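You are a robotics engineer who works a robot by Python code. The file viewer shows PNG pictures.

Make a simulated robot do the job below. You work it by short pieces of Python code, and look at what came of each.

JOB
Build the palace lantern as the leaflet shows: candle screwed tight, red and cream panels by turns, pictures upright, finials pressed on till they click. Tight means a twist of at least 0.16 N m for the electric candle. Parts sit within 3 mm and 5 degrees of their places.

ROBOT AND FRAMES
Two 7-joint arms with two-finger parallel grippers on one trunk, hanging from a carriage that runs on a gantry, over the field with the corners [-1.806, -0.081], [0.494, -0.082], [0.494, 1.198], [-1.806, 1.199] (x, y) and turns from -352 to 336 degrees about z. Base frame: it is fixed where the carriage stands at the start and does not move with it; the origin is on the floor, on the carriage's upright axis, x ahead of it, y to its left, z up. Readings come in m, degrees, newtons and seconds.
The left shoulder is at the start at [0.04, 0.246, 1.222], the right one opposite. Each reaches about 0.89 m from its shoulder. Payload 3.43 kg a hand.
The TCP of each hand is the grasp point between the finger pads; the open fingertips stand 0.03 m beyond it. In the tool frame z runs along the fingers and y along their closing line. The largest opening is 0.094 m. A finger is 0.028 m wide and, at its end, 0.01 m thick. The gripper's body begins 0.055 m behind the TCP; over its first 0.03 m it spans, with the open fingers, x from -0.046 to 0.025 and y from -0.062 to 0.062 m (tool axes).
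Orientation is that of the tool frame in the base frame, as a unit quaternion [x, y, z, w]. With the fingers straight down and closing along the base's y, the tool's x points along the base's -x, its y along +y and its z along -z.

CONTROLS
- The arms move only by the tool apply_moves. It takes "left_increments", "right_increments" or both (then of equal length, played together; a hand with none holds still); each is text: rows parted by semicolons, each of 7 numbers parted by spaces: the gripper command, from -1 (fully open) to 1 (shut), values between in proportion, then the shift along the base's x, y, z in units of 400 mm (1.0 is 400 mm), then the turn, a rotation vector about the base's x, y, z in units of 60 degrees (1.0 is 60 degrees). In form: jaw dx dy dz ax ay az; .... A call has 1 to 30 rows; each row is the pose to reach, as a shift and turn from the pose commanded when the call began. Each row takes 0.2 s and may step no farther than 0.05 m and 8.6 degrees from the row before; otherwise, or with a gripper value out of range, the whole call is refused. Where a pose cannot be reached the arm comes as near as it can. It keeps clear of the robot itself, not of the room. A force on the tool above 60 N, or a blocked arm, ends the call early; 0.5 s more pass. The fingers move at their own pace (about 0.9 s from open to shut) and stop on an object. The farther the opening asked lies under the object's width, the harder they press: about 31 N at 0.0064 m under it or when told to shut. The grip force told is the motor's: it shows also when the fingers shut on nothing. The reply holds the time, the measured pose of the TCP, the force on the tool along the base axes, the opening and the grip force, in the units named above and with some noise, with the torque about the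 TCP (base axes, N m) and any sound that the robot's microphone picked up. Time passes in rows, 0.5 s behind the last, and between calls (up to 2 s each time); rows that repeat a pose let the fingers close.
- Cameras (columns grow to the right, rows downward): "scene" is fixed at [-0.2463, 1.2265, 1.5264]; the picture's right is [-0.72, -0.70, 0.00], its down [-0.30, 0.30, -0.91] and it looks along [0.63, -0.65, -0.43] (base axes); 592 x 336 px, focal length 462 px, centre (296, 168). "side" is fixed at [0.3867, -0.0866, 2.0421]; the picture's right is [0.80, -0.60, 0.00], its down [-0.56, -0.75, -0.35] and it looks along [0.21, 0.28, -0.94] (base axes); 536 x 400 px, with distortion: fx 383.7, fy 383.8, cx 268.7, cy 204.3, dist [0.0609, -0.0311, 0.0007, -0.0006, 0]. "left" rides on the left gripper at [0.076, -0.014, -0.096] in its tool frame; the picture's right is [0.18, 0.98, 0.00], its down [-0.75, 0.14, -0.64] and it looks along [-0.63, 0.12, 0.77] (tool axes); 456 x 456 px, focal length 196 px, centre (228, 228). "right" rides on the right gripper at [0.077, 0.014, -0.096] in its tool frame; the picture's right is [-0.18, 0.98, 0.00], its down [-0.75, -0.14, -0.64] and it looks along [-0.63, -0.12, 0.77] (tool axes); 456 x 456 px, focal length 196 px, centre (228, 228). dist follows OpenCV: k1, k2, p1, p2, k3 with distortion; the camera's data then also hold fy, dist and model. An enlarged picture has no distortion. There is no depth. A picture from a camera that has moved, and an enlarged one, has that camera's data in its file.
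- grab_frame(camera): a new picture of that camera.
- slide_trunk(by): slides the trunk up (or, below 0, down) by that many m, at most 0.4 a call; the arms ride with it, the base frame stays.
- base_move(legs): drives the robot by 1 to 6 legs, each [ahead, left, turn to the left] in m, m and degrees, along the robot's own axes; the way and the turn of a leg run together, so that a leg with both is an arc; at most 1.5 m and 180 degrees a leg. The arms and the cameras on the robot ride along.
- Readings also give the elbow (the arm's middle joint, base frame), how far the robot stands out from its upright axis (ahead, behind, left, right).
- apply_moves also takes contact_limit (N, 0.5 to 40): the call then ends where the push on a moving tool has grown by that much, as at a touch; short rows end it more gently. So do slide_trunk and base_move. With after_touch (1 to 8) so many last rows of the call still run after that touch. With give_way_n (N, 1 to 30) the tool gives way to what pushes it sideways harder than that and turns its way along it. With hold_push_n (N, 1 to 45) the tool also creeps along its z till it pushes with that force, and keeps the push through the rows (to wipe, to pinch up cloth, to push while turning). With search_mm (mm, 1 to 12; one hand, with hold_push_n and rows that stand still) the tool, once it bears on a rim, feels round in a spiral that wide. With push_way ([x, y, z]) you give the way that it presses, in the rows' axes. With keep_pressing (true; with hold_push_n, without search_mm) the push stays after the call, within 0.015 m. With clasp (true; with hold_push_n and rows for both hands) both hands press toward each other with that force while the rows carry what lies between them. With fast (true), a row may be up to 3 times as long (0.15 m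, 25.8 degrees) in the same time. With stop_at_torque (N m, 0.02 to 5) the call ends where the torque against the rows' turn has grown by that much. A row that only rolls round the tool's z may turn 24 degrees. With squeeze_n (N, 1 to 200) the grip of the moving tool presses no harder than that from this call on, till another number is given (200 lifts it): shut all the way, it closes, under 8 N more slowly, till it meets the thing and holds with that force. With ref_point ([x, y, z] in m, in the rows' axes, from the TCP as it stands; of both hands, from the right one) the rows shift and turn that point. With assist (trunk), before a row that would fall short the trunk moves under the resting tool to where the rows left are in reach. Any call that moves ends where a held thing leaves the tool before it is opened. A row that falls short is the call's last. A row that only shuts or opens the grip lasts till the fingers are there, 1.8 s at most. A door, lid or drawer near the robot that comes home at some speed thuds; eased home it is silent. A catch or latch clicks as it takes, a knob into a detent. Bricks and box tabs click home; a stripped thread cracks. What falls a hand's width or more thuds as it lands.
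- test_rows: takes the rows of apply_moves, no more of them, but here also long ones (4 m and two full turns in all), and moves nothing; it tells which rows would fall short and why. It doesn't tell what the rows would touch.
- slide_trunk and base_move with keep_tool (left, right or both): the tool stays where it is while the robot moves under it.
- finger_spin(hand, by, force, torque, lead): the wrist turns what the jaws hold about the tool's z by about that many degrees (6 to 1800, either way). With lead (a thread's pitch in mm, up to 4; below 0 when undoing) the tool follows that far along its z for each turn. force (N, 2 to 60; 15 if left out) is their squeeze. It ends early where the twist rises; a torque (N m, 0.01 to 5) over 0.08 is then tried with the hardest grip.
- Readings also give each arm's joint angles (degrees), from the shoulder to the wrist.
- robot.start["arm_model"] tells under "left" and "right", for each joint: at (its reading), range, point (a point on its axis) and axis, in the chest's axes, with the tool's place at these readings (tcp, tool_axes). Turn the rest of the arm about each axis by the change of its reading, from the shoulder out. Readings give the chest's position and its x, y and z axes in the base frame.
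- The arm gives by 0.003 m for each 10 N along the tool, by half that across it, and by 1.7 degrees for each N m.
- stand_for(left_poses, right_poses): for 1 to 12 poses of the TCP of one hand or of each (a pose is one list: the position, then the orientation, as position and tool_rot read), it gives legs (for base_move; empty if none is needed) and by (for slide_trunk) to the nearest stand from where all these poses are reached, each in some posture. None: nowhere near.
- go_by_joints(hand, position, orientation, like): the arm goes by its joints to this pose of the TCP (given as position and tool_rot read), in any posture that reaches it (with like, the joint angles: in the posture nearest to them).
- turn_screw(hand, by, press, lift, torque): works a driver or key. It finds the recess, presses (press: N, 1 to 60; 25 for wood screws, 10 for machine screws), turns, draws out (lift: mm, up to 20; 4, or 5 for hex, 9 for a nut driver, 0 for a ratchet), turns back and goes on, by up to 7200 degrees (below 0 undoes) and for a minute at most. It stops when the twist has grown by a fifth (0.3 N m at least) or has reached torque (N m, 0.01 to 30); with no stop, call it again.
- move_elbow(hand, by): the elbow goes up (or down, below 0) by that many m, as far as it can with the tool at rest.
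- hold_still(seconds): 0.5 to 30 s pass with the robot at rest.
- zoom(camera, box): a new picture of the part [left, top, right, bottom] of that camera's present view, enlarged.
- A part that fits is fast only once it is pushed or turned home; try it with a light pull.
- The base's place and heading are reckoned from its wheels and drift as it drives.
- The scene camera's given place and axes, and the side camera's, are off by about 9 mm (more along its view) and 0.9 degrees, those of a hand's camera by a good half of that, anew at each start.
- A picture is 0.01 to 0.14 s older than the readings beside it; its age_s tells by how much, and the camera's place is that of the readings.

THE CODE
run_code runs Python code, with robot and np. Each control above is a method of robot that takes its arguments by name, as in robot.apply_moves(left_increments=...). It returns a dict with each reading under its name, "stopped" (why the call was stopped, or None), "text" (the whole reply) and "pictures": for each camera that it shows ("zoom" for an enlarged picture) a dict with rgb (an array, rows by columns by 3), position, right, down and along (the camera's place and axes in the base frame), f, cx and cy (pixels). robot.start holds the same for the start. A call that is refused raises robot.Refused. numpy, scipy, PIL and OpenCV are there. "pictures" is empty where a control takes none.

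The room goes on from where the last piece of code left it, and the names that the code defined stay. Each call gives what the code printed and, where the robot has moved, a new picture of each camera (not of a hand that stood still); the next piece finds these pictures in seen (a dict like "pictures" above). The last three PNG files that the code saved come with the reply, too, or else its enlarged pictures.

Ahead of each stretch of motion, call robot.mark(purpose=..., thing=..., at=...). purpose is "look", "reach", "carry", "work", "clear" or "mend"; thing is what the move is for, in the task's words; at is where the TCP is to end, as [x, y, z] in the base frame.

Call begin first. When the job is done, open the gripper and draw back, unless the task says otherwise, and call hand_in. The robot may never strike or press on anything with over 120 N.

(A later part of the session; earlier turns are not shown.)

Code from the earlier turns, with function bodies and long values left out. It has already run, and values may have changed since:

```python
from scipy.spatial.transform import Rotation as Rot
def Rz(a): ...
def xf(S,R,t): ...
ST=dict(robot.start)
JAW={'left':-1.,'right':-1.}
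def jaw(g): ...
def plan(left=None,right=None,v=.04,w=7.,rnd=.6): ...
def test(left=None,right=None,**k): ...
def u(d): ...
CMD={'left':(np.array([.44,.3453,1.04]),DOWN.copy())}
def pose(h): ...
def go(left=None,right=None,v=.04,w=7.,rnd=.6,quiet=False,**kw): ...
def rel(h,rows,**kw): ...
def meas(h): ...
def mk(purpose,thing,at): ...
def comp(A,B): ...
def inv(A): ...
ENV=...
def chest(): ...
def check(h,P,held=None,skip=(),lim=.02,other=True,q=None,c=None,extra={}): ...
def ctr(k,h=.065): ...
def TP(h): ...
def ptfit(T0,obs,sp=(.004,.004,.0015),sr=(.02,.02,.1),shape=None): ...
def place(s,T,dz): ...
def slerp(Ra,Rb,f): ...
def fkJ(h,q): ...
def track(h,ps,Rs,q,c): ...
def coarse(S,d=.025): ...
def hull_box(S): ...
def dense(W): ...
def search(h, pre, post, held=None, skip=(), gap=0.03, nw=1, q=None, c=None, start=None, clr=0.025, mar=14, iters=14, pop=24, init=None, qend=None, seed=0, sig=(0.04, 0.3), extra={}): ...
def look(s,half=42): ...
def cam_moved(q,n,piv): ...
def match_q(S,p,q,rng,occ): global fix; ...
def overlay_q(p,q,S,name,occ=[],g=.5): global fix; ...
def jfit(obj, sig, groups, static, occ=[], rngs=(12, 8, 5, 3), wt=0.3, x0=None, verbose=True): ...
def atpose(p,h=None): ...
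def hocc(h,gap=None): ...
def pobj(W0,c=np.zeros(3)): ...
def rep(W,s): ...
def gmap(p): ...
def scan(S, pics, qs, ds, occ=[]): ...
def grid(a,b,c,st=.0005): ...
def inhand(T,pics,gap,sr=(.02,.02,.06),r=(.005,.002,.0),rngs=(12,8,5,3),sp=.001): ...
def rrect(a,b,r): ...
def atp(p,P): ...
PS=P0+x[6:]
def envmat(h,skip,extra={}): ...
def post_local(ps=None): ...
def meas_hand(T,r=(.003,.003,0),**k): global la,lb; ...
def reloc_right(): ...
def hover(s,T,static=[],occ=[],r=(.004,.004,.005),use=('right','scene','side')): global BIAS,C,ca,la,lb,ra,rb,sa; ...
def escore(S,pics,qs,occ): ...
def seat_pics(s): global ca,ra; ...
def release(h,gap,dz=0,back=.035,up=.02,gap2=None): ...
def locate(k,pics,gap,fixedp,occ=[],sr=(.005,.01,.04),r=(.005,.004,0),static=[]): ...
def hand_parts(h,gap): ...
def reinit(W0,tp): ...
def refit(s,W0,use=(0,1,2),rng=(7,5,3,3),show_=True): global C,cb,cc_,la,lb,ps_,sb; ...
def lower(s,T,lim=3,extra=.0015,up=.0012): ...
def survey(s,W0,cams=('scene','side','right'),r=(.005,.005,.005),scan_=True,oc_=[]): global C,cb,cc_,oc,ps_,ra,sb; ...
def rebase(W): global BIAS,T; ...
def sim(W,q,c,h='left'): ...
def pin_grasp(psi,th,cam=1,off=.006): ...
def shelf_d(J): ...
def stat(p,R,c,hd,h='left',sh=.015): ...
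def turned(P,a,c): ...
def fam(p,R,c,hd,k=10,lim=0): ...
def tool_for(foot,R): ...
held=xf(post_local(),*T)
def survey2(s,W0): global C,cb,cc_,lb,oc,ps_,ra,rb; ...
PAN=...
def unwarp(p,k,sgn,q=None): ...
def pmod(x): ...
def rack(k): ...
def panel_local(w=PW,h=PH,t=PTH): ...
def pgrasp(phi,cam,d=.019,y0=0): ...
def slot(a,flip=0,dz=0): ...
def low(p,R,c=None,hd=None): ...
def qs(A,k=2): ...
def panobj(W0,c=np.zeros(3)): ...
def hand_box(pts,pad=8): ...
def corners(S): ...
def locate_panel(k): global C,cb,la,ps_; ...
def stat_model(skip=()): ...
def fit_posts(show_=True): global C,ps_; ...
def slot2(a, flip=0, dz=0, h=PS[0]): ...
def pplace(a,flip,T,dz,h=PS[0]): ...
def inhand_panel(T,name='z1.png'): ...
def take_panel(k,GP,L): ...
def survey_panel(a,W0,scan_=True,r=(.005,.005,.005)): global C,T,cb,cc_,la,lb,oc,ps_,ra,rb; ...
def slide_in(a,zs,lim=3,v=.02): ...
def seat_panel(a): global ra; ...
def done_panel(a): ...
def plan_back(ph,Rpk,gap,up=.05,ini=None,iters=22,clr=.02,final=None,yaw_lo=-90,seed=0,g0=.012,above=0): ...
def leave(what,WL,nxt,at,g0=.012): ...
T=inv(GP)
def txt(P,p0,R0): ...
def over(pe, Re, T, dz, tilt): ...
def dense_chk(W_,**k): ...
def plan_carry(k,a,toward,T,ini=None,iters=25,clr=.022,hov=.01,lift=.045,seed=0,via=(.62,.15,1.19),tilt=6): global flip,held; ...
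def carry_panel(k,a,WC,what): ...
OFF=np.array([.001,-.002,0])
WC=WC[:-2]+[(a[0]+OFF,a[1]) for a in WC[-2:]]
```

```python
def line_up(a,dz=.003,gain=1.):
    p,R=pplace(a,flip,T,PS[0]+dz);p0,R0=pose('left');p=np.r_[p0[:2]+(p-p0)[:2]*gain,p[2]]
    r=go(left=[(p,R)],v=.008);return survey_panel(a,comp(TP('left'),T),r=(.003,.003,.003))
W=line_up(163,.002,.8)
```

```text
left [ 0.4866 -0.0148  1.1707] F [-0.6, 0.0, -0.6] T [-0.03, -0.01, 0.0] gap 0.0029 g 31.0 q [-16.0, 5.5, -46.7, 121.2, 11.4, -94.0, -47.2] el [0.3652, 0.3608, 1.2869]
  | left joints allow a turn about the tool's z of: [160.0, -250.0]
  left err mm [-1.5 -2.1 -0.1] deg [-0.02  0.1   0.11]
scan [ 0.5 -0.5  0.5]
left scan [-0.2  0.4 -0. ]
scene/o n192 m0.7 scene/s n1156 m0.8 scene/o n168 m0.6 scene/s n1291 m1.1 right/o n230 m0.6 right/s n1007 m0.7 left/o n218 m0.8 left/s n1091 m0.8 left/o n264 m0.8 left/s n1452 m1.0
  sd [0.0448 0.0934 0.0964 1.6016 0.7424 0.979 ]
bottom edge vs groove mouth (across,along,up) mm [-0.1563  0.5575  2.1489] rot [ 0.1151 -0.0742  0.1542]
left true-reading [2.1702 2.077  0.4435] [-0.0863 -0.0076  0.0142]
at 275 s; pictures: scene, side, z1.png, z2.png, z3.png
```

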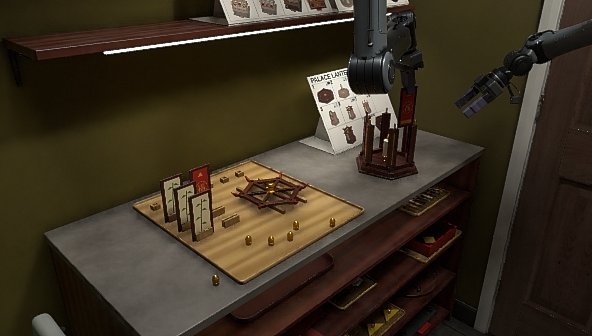

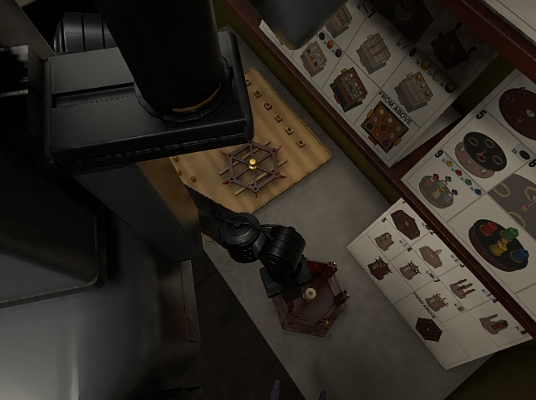

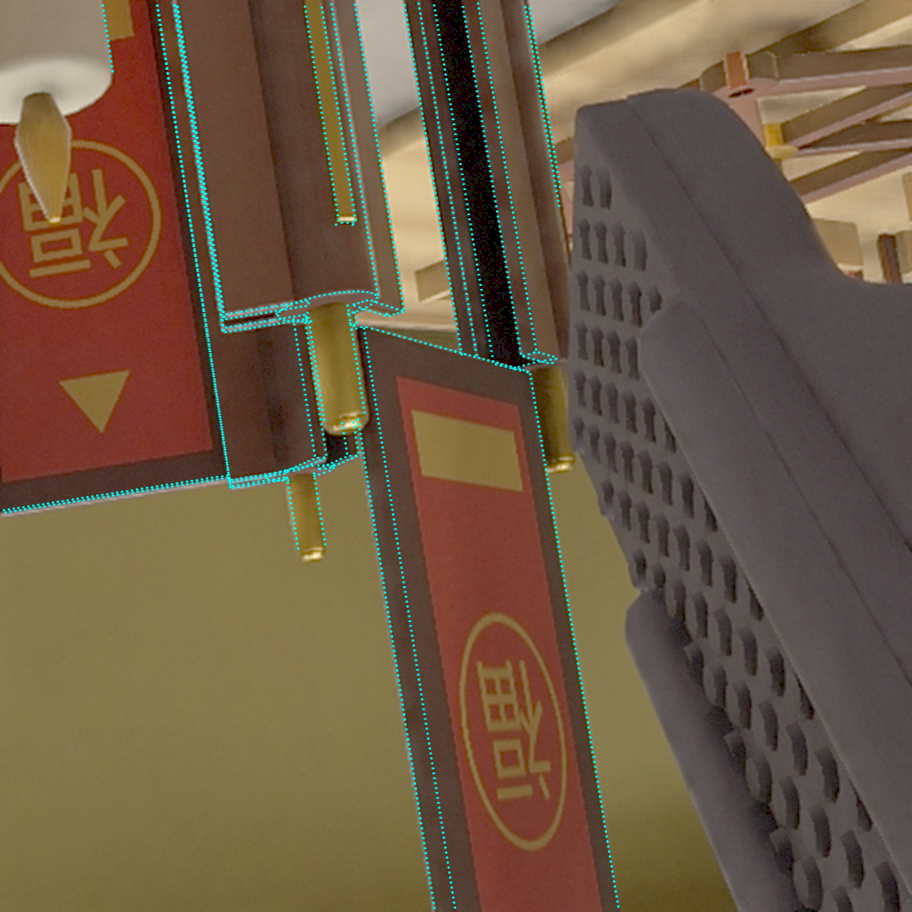

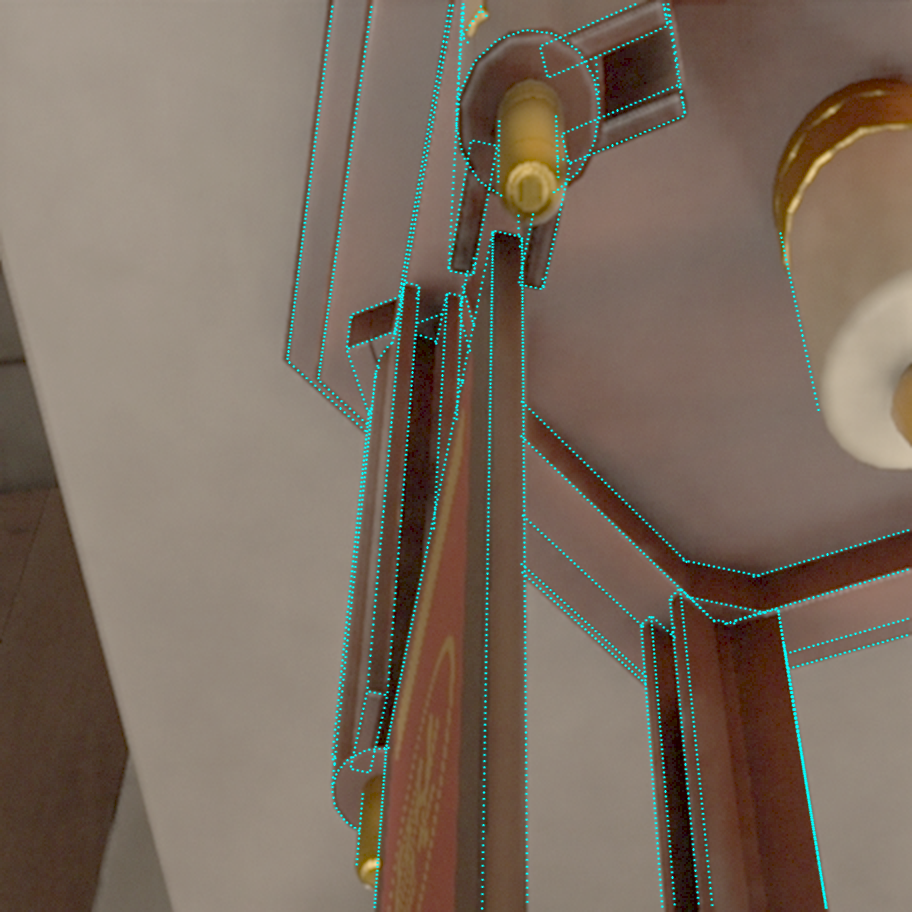

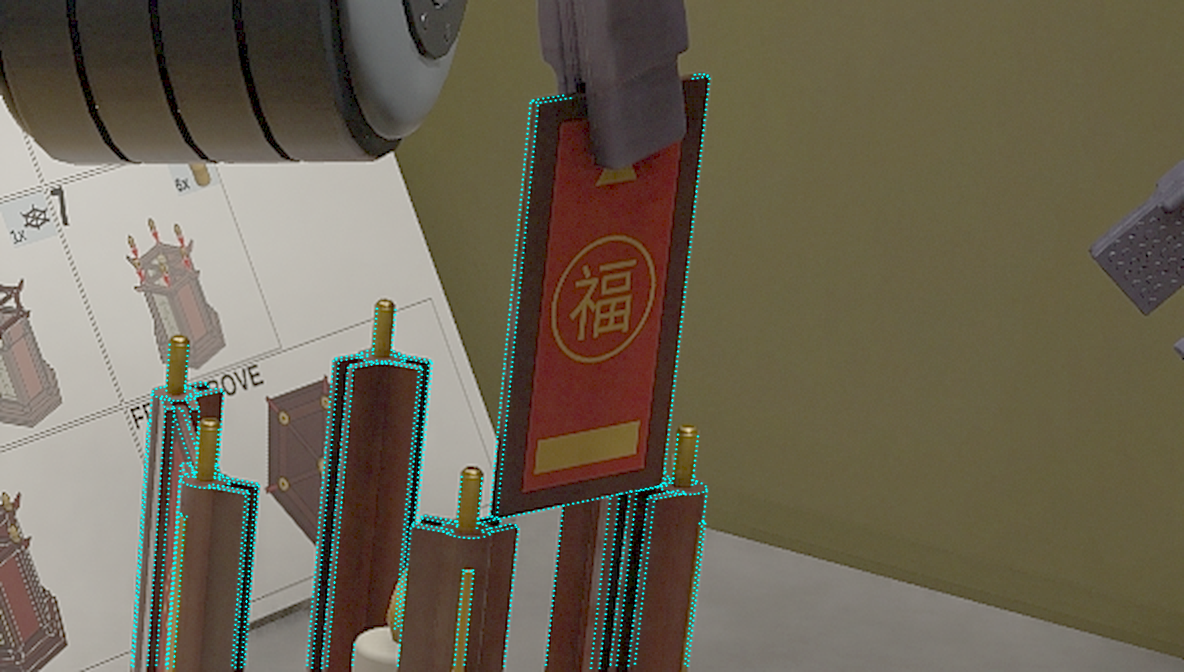

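```python
r=slide_in(163,[PS[0]-.006,PS[0]-.065])
W=survey_panel(163,comp(TP('left'),T),r=(.003,.003,.003))
```

```text
left [ 0.4846 -0.0136  1.1043] F [0.4, 0.1, 0.2] T [-0.02, 0.0, -0.02] gap 0.0029 g 30.9 q [-20.0, 3.0, -41.8, 111.8, 9.5, -83.2, -51.3] el [0.3415, 0.3584, 1.2943]
  | left joints allow a turn about the tool's z of: [290.0, -130.0]
moved [ -2.    1.2 -66.4] asked [ -0.2289   0.3501 -67.1371]
scan [-1.5  0.   1.5]
left scan [ 0.1  0.4 -0. ]
scene/o n93 m0.9 scene/s n1030 m1.0 scene/o n123 m0.7 scene/s n1009 m1.1 right/o n148 m0.6 right/s n792 m0.9 left/o n113 m0.7 left/s n1321 m0.8 left/o n137 m0.9 left/s n1432 m1.0
  sd [0.1009 0.2448 0.1369 2.3419 0.8711 1.3772]
bottom edge vs groove mouth (across,along,up) mm [  1.2573   0.8146 -63.9812] rot [ 0.2676 -0.0552  0.0632]
left true-reading [2.8287 1.1775 0.4605] [-0.0645 -0.036  -0.126 ]
at 278 s; pictures: scene, left, side, z1.png, z2.png, z3.png
```

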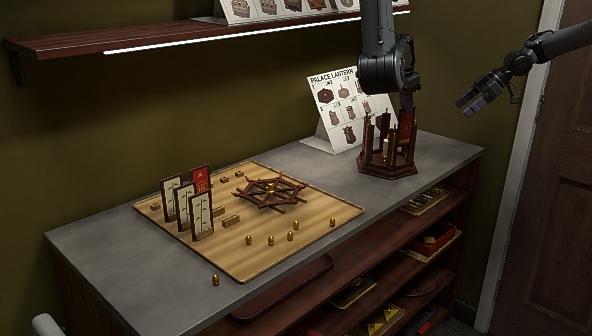

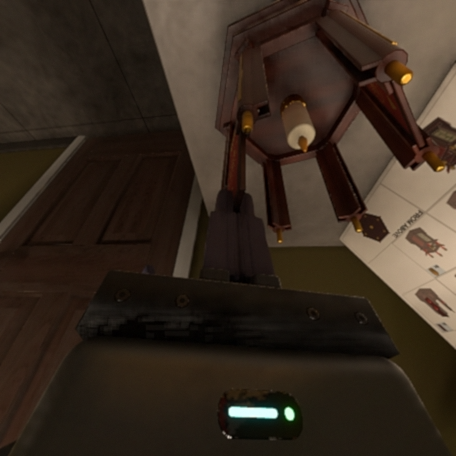

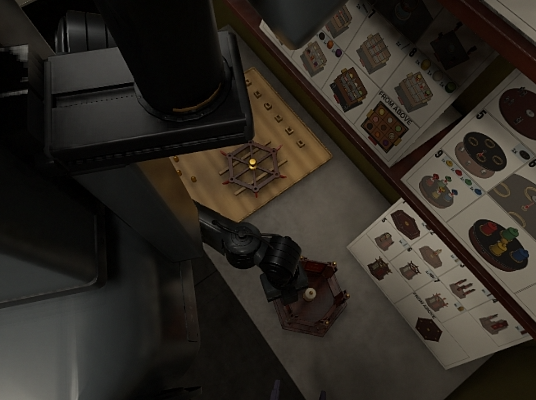

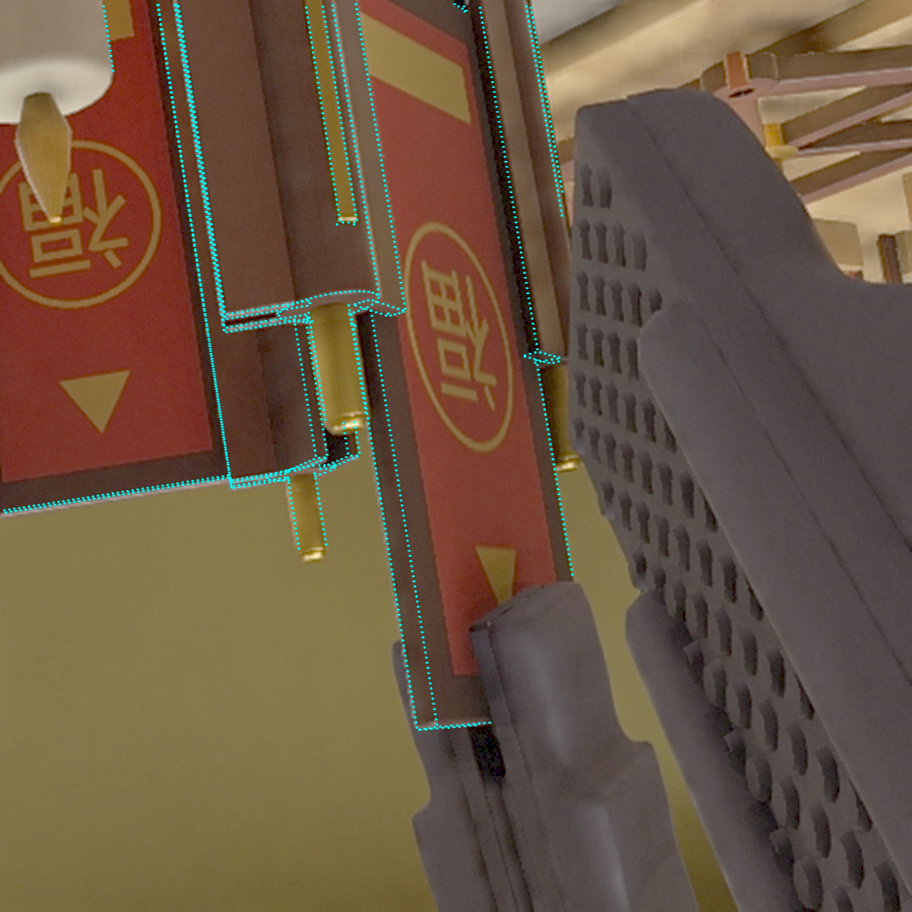

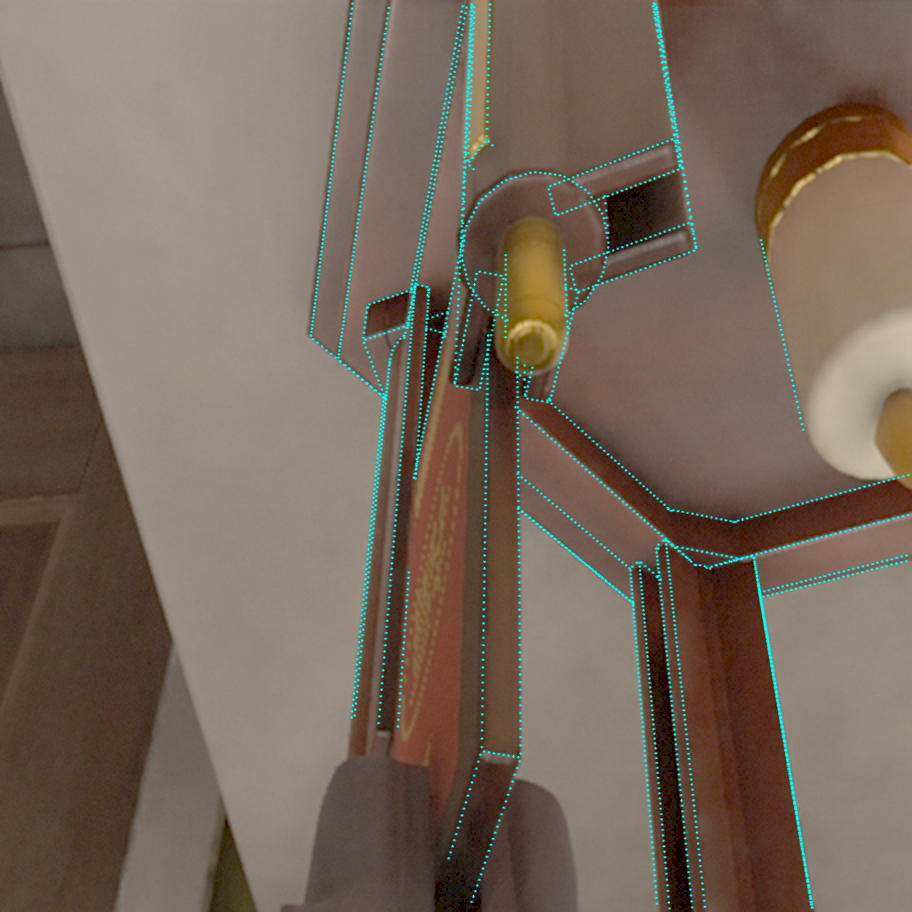

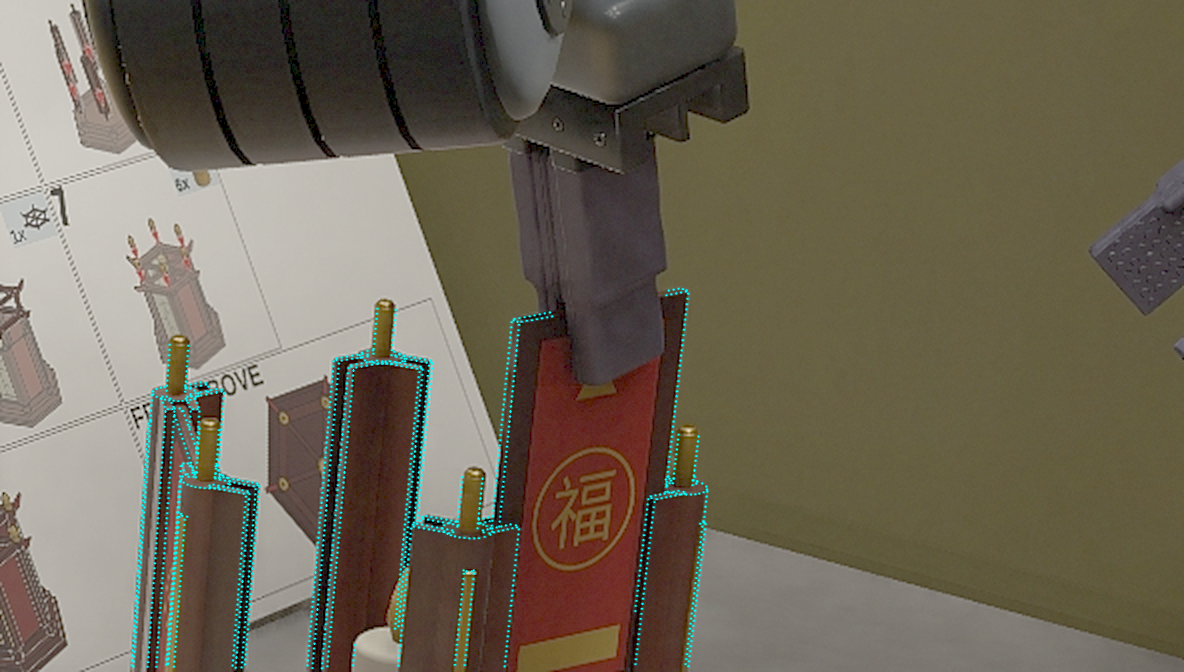

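```python
r=slide_in(163,[.055,.006,-.002])
seat_panel(163)
```

```text
STOPPED stopped in row 5 (left hand): the force on the tool changed by as much as was asked; the commanded pose now lies on the row's line, as far along as the tool got
left [ 0.4872 -0.0145  1.0399] F [-0.8, -0.6, 0.6] T [-0.05, 0.12, -0.07] gap 0.0029 g 30.5 q [-20.4, 0.0, -37.3, 100.3, 5.7, -73.5, -52.7] el [0.3314, 0.3436, 1.2914]
  | left joints allow a turn about the tool's z of: [280.0, -50.0]
  | stopped in row 5 (left hand): the force on the tool changed by as much as was asked; the commanded pose now lies on the row's line, as far along as the tool got
moved [  2.6  -0.9 -64.4] asked [  1.1308  -0.2703 -68.5996]
at 282 s; pictures: scene, left, side, z1.png, z2.png
```

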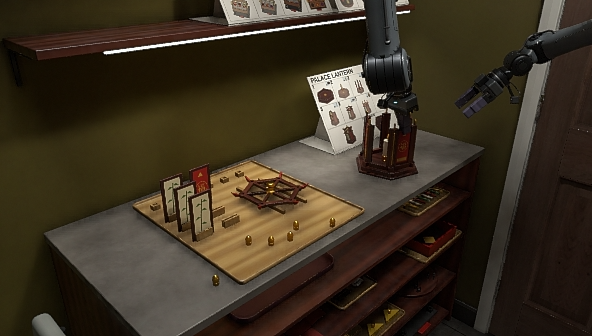

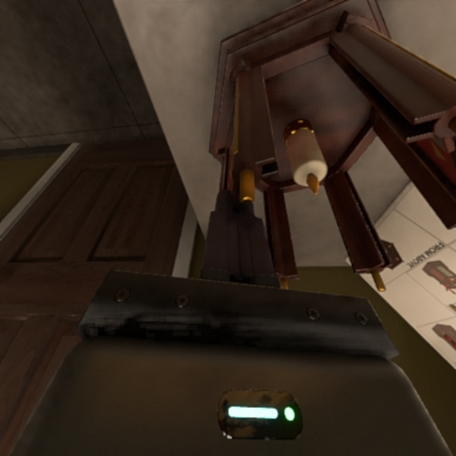

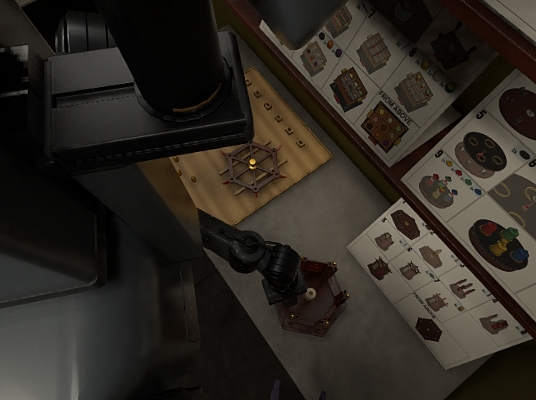

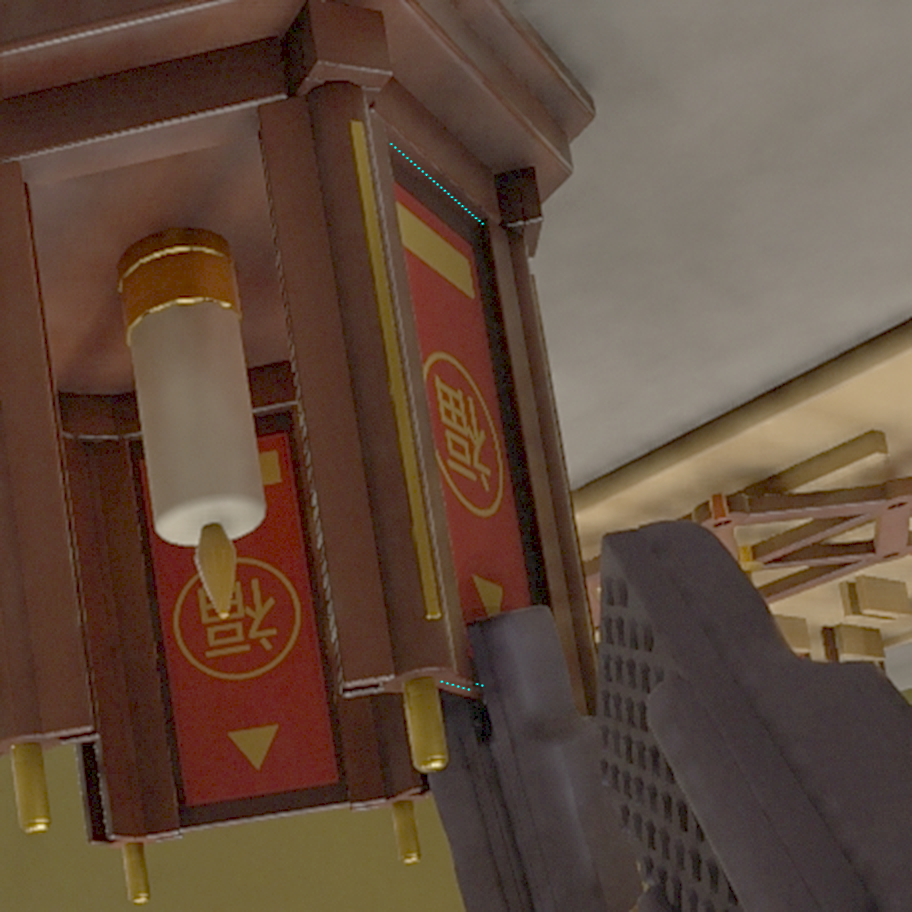

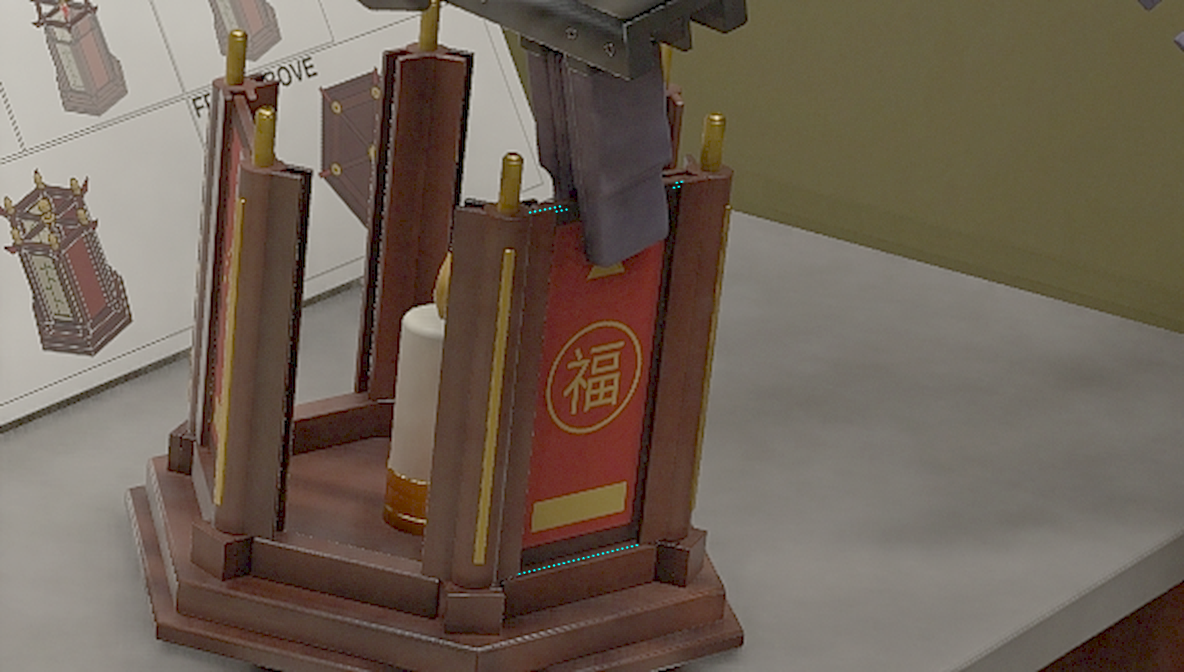

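```python
done_panel(163)
GP=pgrasp(-16,-1,y0=.002);Rpk,ppk=comp(PAN['R3'],GP);ph=ppk+[0,0,.036]
p,R=pose('left')
WL=plan_back(ph,Rpk,.016,final=(ppk,Rpk),ini=[(np.array([.58,.15,1.11]),Rz(np.radians(50))@R),(np.array([.68,.40,1.06]),Rz(np.radians(-65))@Rpk)],iters=28,clr=.025)
```

```text
yaw change 196.8576438129536
cost 41.0 rows 30 len 0.73 clear 16 arm 25 margin 14 err 0.003 [-11.  11.  42.  86.  -0. -80.  76.]
left n 30 ik err 0.0000 min margin 14 q end [-10.  12.  40.  78.   1. -74.  77.] el [0.43 0.42 1.29]
   clear: fing-W163 4.3@0, fing-R3 6.3@28, fing-Se 10.8@0, fing-Sf 10.8@0, wrist-shelf 20.9@24
30 rows: every row is in reach
[[-21   2 -39 109   8 -80 -52]
 [-23  12 -40 119  15 -77 -45]
 [-24  22 -40 126  27 -72 -37]
 [-26  30 -39 130  40 -67 -33]
 [-33  29 -31 130  38 -60 -21]
 [-39  28 -24 129  35 -55  -7]
 [-43  25 -17 127  32 -52   7]
 [-45  22 -10 125  29 -50  21]
 [-46  18  -3 122  25 -50  35]
 [-45  14   4 119  20 -50  48]
 [-42  10  12 116  13 -53  60]
 [-34   7  24 110   3 -63  69]
 [-23   6  34 100  -2 -72  73]
 [-13  10  41  87  -1 -78  75]
 [-10  12  40  78   1 -74  77]]
[ 0.487 -0.011  1.091] [-0.07 -0.25 -0.97] [ 0.28  0.93 -0.26]
[0.625 0.164 1.149] [ 0.43 -0.2  -0.88] [-0.36  0.86 -0.37]
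[0.694 0.417 1.077] [ 0.5   0.2  -0.84] [-0.57 -0.66 -0.49]
[0.762 0.578 1.041] [ 0.    0.28 -0.96] [ 0.   -0.96 -0.28]
at 282 s; pictures: scene, side
```

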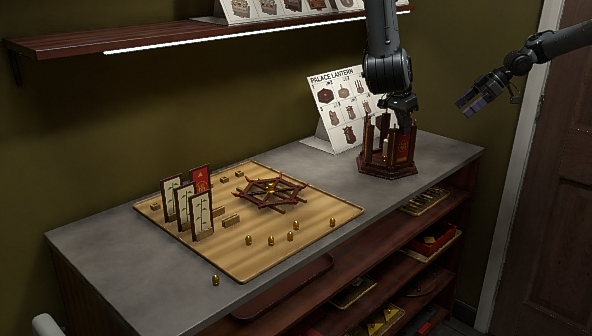

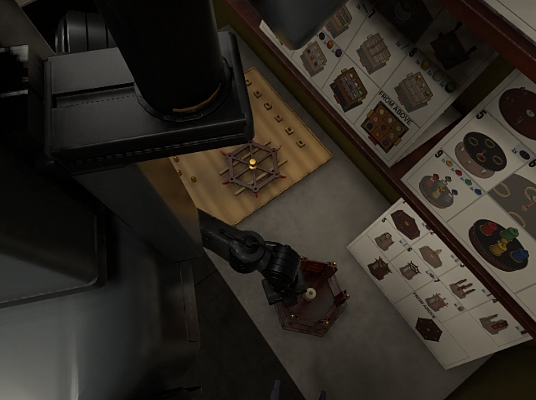

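```python
def leave(what,WL,nxt,at,g0=.012):
    mk('clear',what,WL[0][0]);r=rel('left',[(jaw(g0),)]);assert ST['left_finger_gap']>g0-.003
    mk('reach',nxt,at)
    try:return go(left=WL,w=8)
    except robot.Refused as e:print('refused',e);return go(left=WL,w=7)
r=leave('red panel',WL,'red panel',ppk)
fit_posts(False)
L=locate_panel('R3')
```

```text
left [ 0.4871 -0.0145  1.0399] F [-1.2, -0.3, -0.5] T [-0.01, -0.01, -0.01] gap 0.012 g 0.1 q [-20.4, 0.1, -37.4, 100.3, 5.8, -73.4, -52.7] el [0.3314, 0.3436, 1.2914]
  | left joints allow a turn about the tool's z of: [280.0, -50.0]
left [0.7629 0.5753 1.0398] F [0.3, -0.3, 0.2] T [0.05, -0.02, 0.03] gap 0.016 g 0.0 q [-11.0, 10.6, 41.2, 85.1, 0.9, -80.0, 75.0] el [0.426, 0.414, 1.2913]
  | left joints allow a turn about the tool's z of: [360.0, -250.0]
  left err mm [-0.6 -1.3 -0.8] deg [-0.23  0.29  0.29]
a foot [ 0.1  0.1 -0. ] top [-0.1  0.6 -0. ] yaw 0.8
b foot [-0.5 -0.   0. ] top [-0.1  0.   0. ] yaw 2.0
c foot [-0.2 -0.1  0. ] top [-0.2 -0.   0. ] yaw -1.9
d foot [ 0.1 -0.  -0. ] top [-0.  -0.2 -0. ] yaw -0.2
e foot [0.1 0.1 0.1] top [ 0.  -0.   0.1] yaw -1.8
f foot [-0.1 -0.4  0.1] top [ 0.1 -0.   0.1] yaw 2.2
[-0.0005 -0.      0.002  -0.      0.      0.    ] [-0.0003  0.     -0.0004  0.      0.     -0.    ]
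scan [ 1.1 -4.9 -0. ]
left/o n259 m0.7 scene/o n180 m1.0
  sd [0.2791 0.3568 0.1854 0.9433 2.4436 2.4021]
panel [ 0.1102  0.3652 -0.0055 -0.1814 -1.2923  2.263 ] true-reading [ 2.1899 -5.2116 -1.3707] [ 0.2519 -0.0933 -0.2475]
at 289 s; pictures: scene, left, side, z3.png, z1.png, z2.png
```

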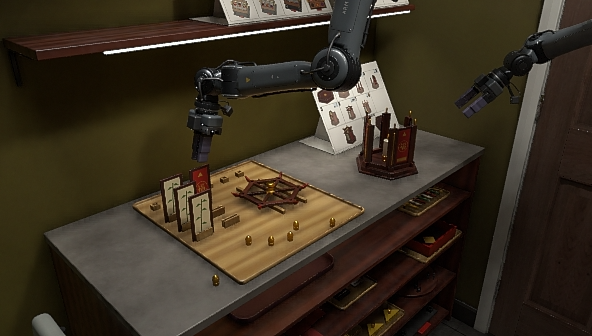

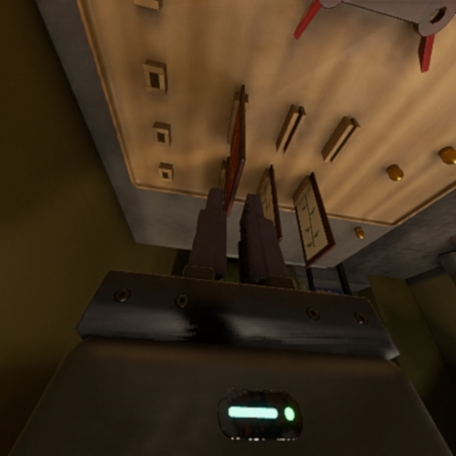

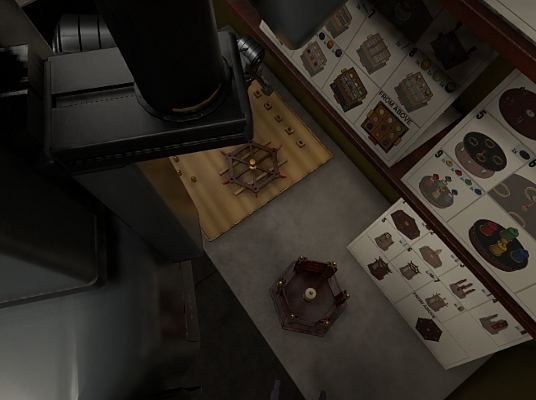

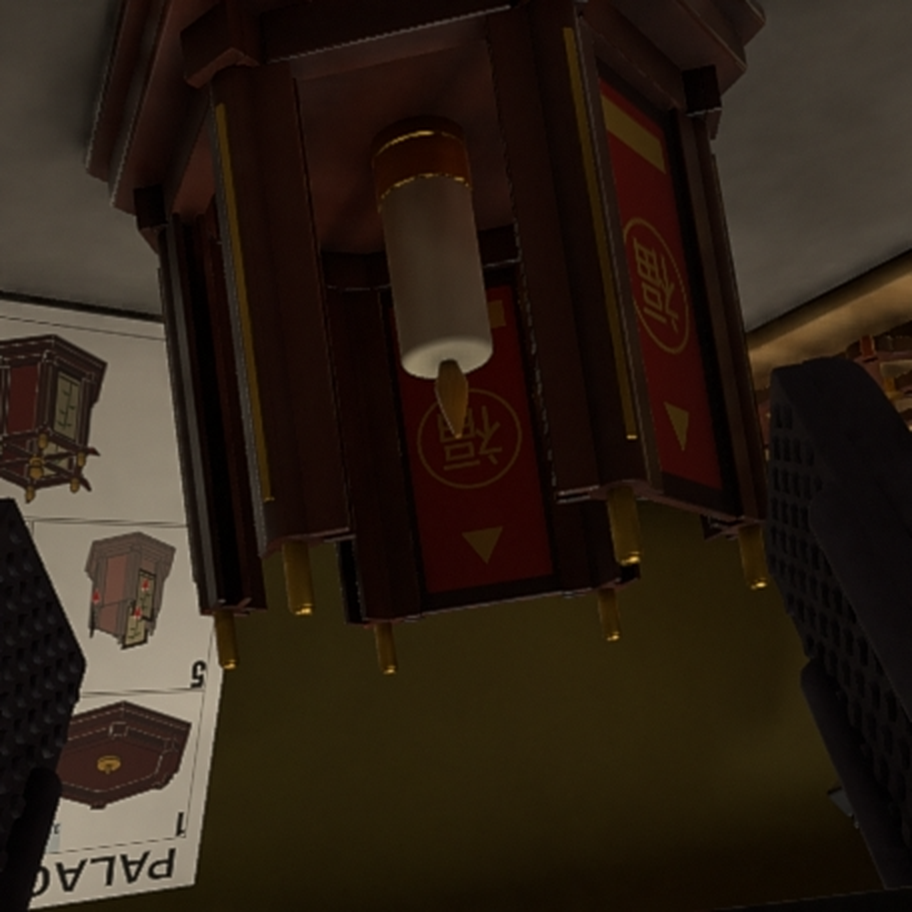

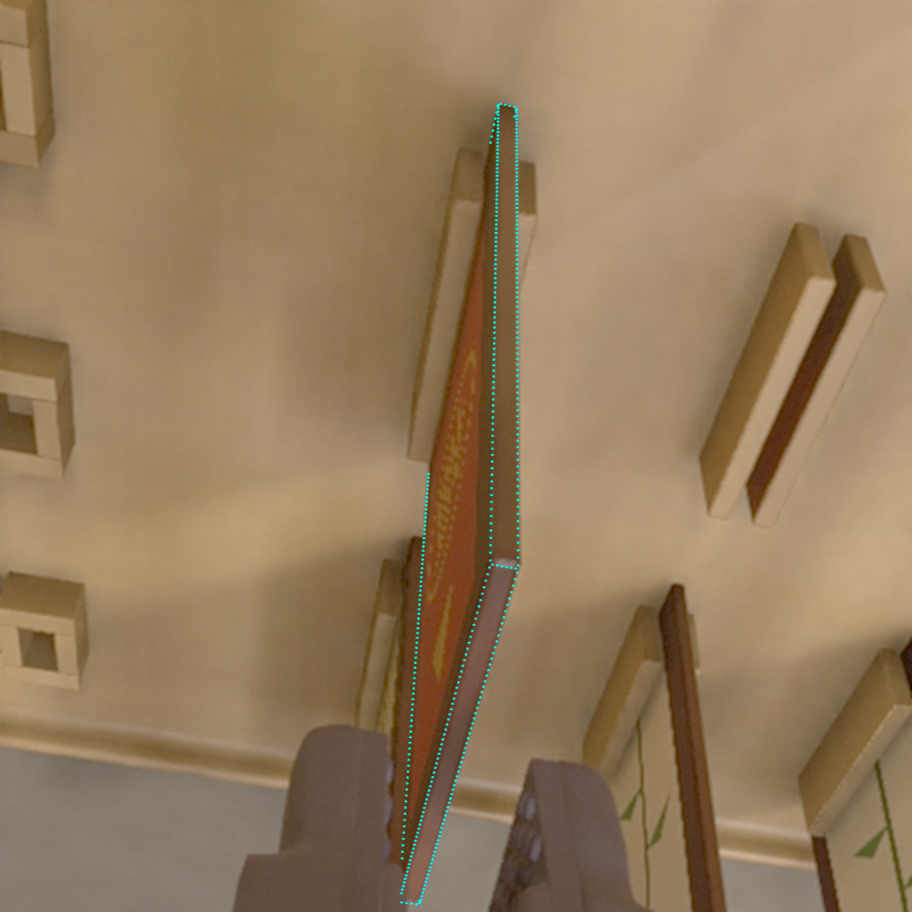

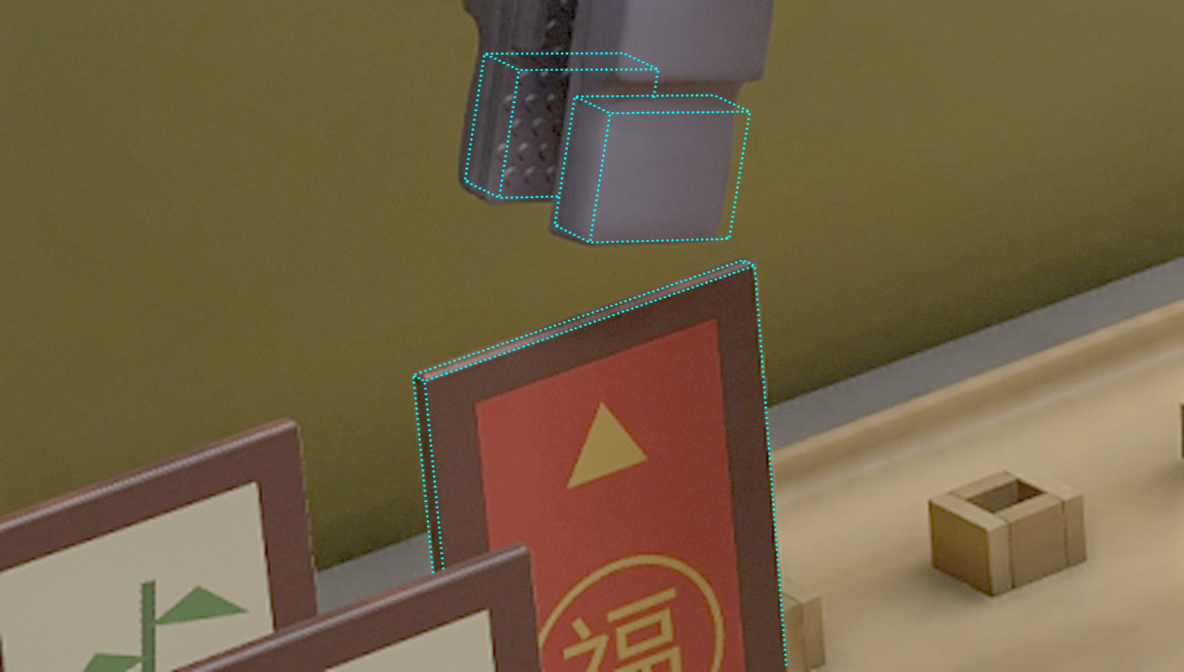

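```python
r=take_panel('R3',GP,L)
T=inhand_panel(inv(GP));T=inv(GP);WC=plan_carry('R3',283,193,T,via=(.64,.10,1.2),lift=.04,tilt=12,hov=.011,iters=30)
```

```text
left [0.7604 0.5816 1.0077] F [0.4, 0.1, -0.9] T [0.0, 0.0, -0.04] gap 0.0129 g 0.1 q [-9.8, 11.5, 40.8, 77.9, 1.4, -74.2, 74.7] el [0.4375, 0.4151, 1.2926]
  | left joints allow a turn about the tool's z of: [360.0, -250.0]
  left err mm [-3.   4.6  3.1] deg [-0.22  0.36  0.16]
left/o n253 m1.1
  sd [0.3914 0.1469 0.824  4.9176 1.177  2.3565]
top edge middle in tool [-3.4891 -0.0891 16.8075] normal [-0.0015 -1.     -0.0014]
yaw change -77.20398365112885
cost 38.6 rows 23 len 0.81 clear 22 arm 22 margin 7 err 0.006 [  17.   -3.  -60.   94.   -9. -108.  107.]
left n 75 ik err 0.0002 min margin 7 q end [  17.   -3.  -60.   94.  -10. -108.  107.] el [0.51 0.23 1.3 ]
   clear: held-kR3 -5.5@0, held-Sc 6.5@70, held-Sd 6.7@74, held-tray 7.4@0, held-table 10.7@0, wrist-shelf 13.5@25, held-C3 19.3@2, fore-shelf 19.3@9, held-crown 20.7@12, held-Sb 21.2@55
[[ -11   11   42   81    1  -77   74]
 [ -17   12   34   92    2  -83   75]
 [ -25   20   17  100    6  -86   81]
 [ -28   32   -1  106    7  -92   88]
 [ -23   39  -17  111    4  -99   94]
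 [ -21   37  -21  118    4 -100   95]
 [ -18   33  -25  124    3 -101   97]
 [ -13   29  -31  127    1 -100  100]
 [  -8   25  -38  128    0  -99  104]
 [   0   20  -45  126   -2  -97  108]
 [  10   14  -58  118   -7 -102  113]
 [  16    3  -62  105  -10 -106  111]
 [  17   -3  -60   94  -10 -108  107]]
28 rows: every row is in reach
[0.759 0.583 1.048] [-0.01  0.27 -0.96] [ 0.   -0.96 -0.27]
[0.694 0.403 1.085] [ 0.12  0.59 -0.8 ] [-0.68 -0.54 -0.5 ]
[0.625 0.041 1.207] [ 0.29 -0.15 -0.94] [-0.81 -0.56 -0.16]
[ 0.557 -0.083  1.213] [ 0.33 -0.12 -0.94] [-0.91 -0.29 -0.29]
[ 0.566 -0.111  1.182] [ 0.27  0.07 -0.96] [-0.93 -0.23 -0.28]
at 290 s; pictures: scene, left, side, z1.png
```

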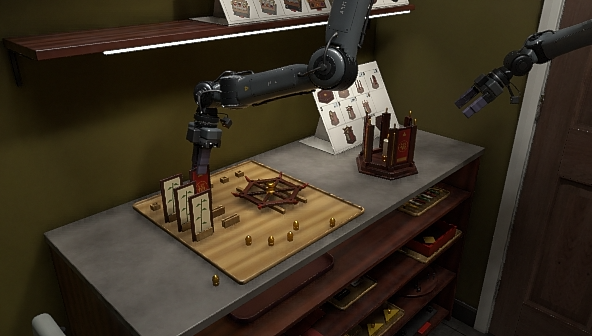

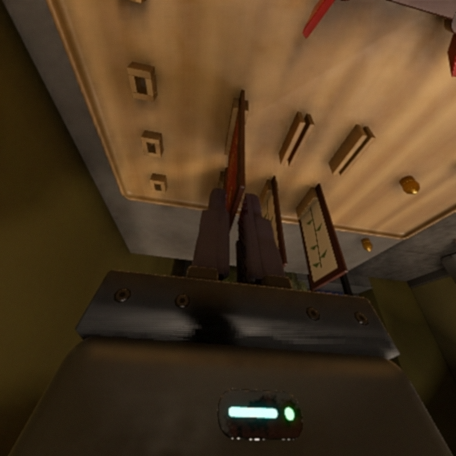

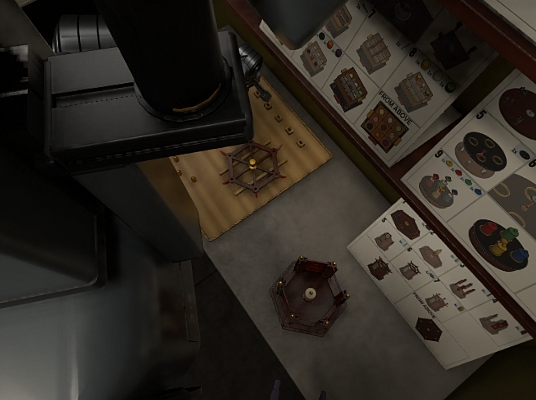

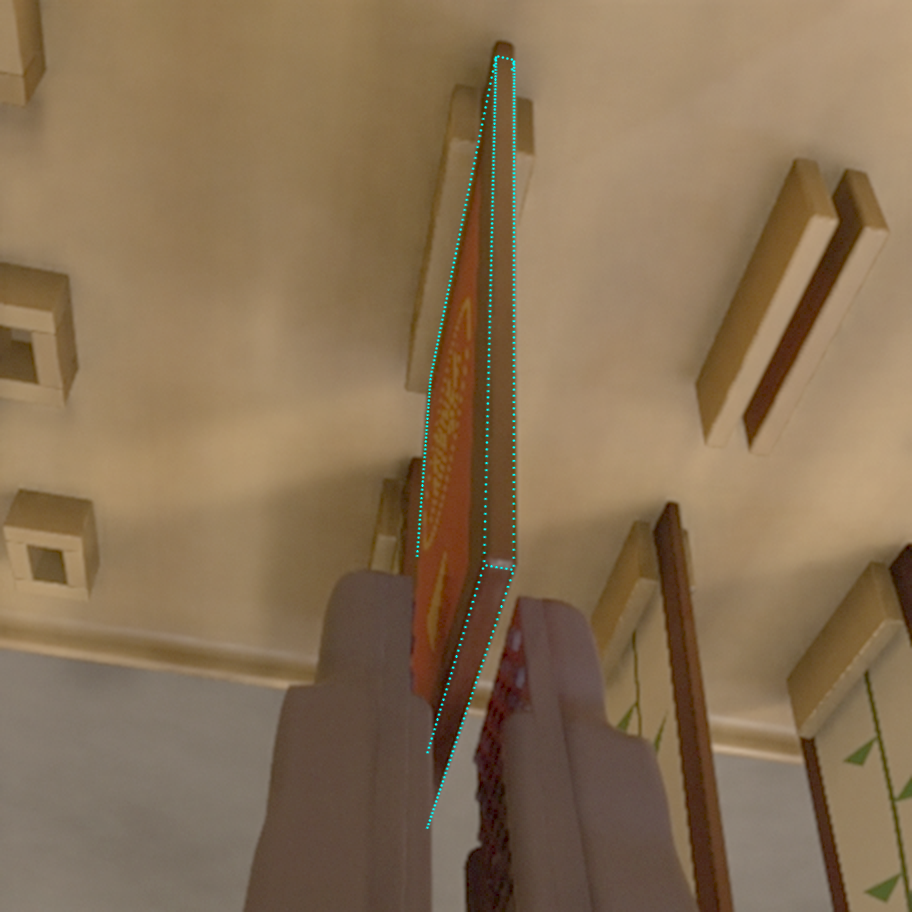

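```python
BL=np.array([.0012,.0008,.0008])
def with_off(WC,n=2):
    global OFF
    OFF=(pose('left')[0]-meas('left')[0])-BL;print('OFF',OFF*1000);return WC[:-n]+[(a[0]+OFF,a[1]) for a in WC[-n:]]
def arrive():
    if 'left' in CMD:CMD['left']=(CMD['left'][0]-OFF,CMD['left'][1])
    else:CMD['left']=(meas('left')[0]+BL,meas('left')[1])
    return comp(TP('left'),T)
WC=with_off(WC)
r=carry_panel('R3',283,WC,'red panel')
W=survey_panel(283,arrive())
```

```text
OFF [-1.2 -0.8 -0.8]
left [0.7602 0.5821 1.008 ] F [0.2, -0.8, 0.5] T [0.02, 0.0, 0.01] gap 0.0026 g 31.2 q [-9.7, 11.1, 41.6, 78.1, 0.9, -74.0, 74.4] el [0.4332, 0.4133, 1.2912]
  | left joints allow a turn about the tool's z of: [360.0, -250.0]
left [ 0.568  -0.1131  1.1767] F [-0.2, 0.2, 0.4] T [0.0, -0.01, 0.03] gap 0.0026 g 31.2 q [17.5, -2.6, -61.4, 94.0, -6.6, -107.0, 105.4] el [0.5132, 0.2365, 1.3033]
  | left joints allow a turn about the tool's z of: [70.0, -110.0]
  left err mm [ 1.2  0.3 -3.6] deg [-0.38 -0.26 -0.2 ]
scan [-0.5 -2.  -4. ]
left scan [ 1.6 -0.8 -0. ]
scene/o n194 m0.7 scene/s n851 m0.9 scene/o n165 m0.6 scene/s n1149 m1.1 right/o n224 m0.7 right/s n1077 m1.1 left/o n227 m0.7 left/s n922 m0.9 left/o n265 m0.6 left/s n1292 m1.1
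  sd [0.0776 0.0533 0.0857 1.4787 0.7243 1.1113]
bottom edge vs groove mouth (across,along,up) mm [ 2.373  -0.2147  6.6363] rot [ 0.4678 -0.5556 -0.3658]
left true-reading [-0.2494 -0.7555  1.5449] [-0.0986  0.0636 -0.0847]
at 296 s; pictures: scene, left, side, z1.png, z2.png, z3.png
```

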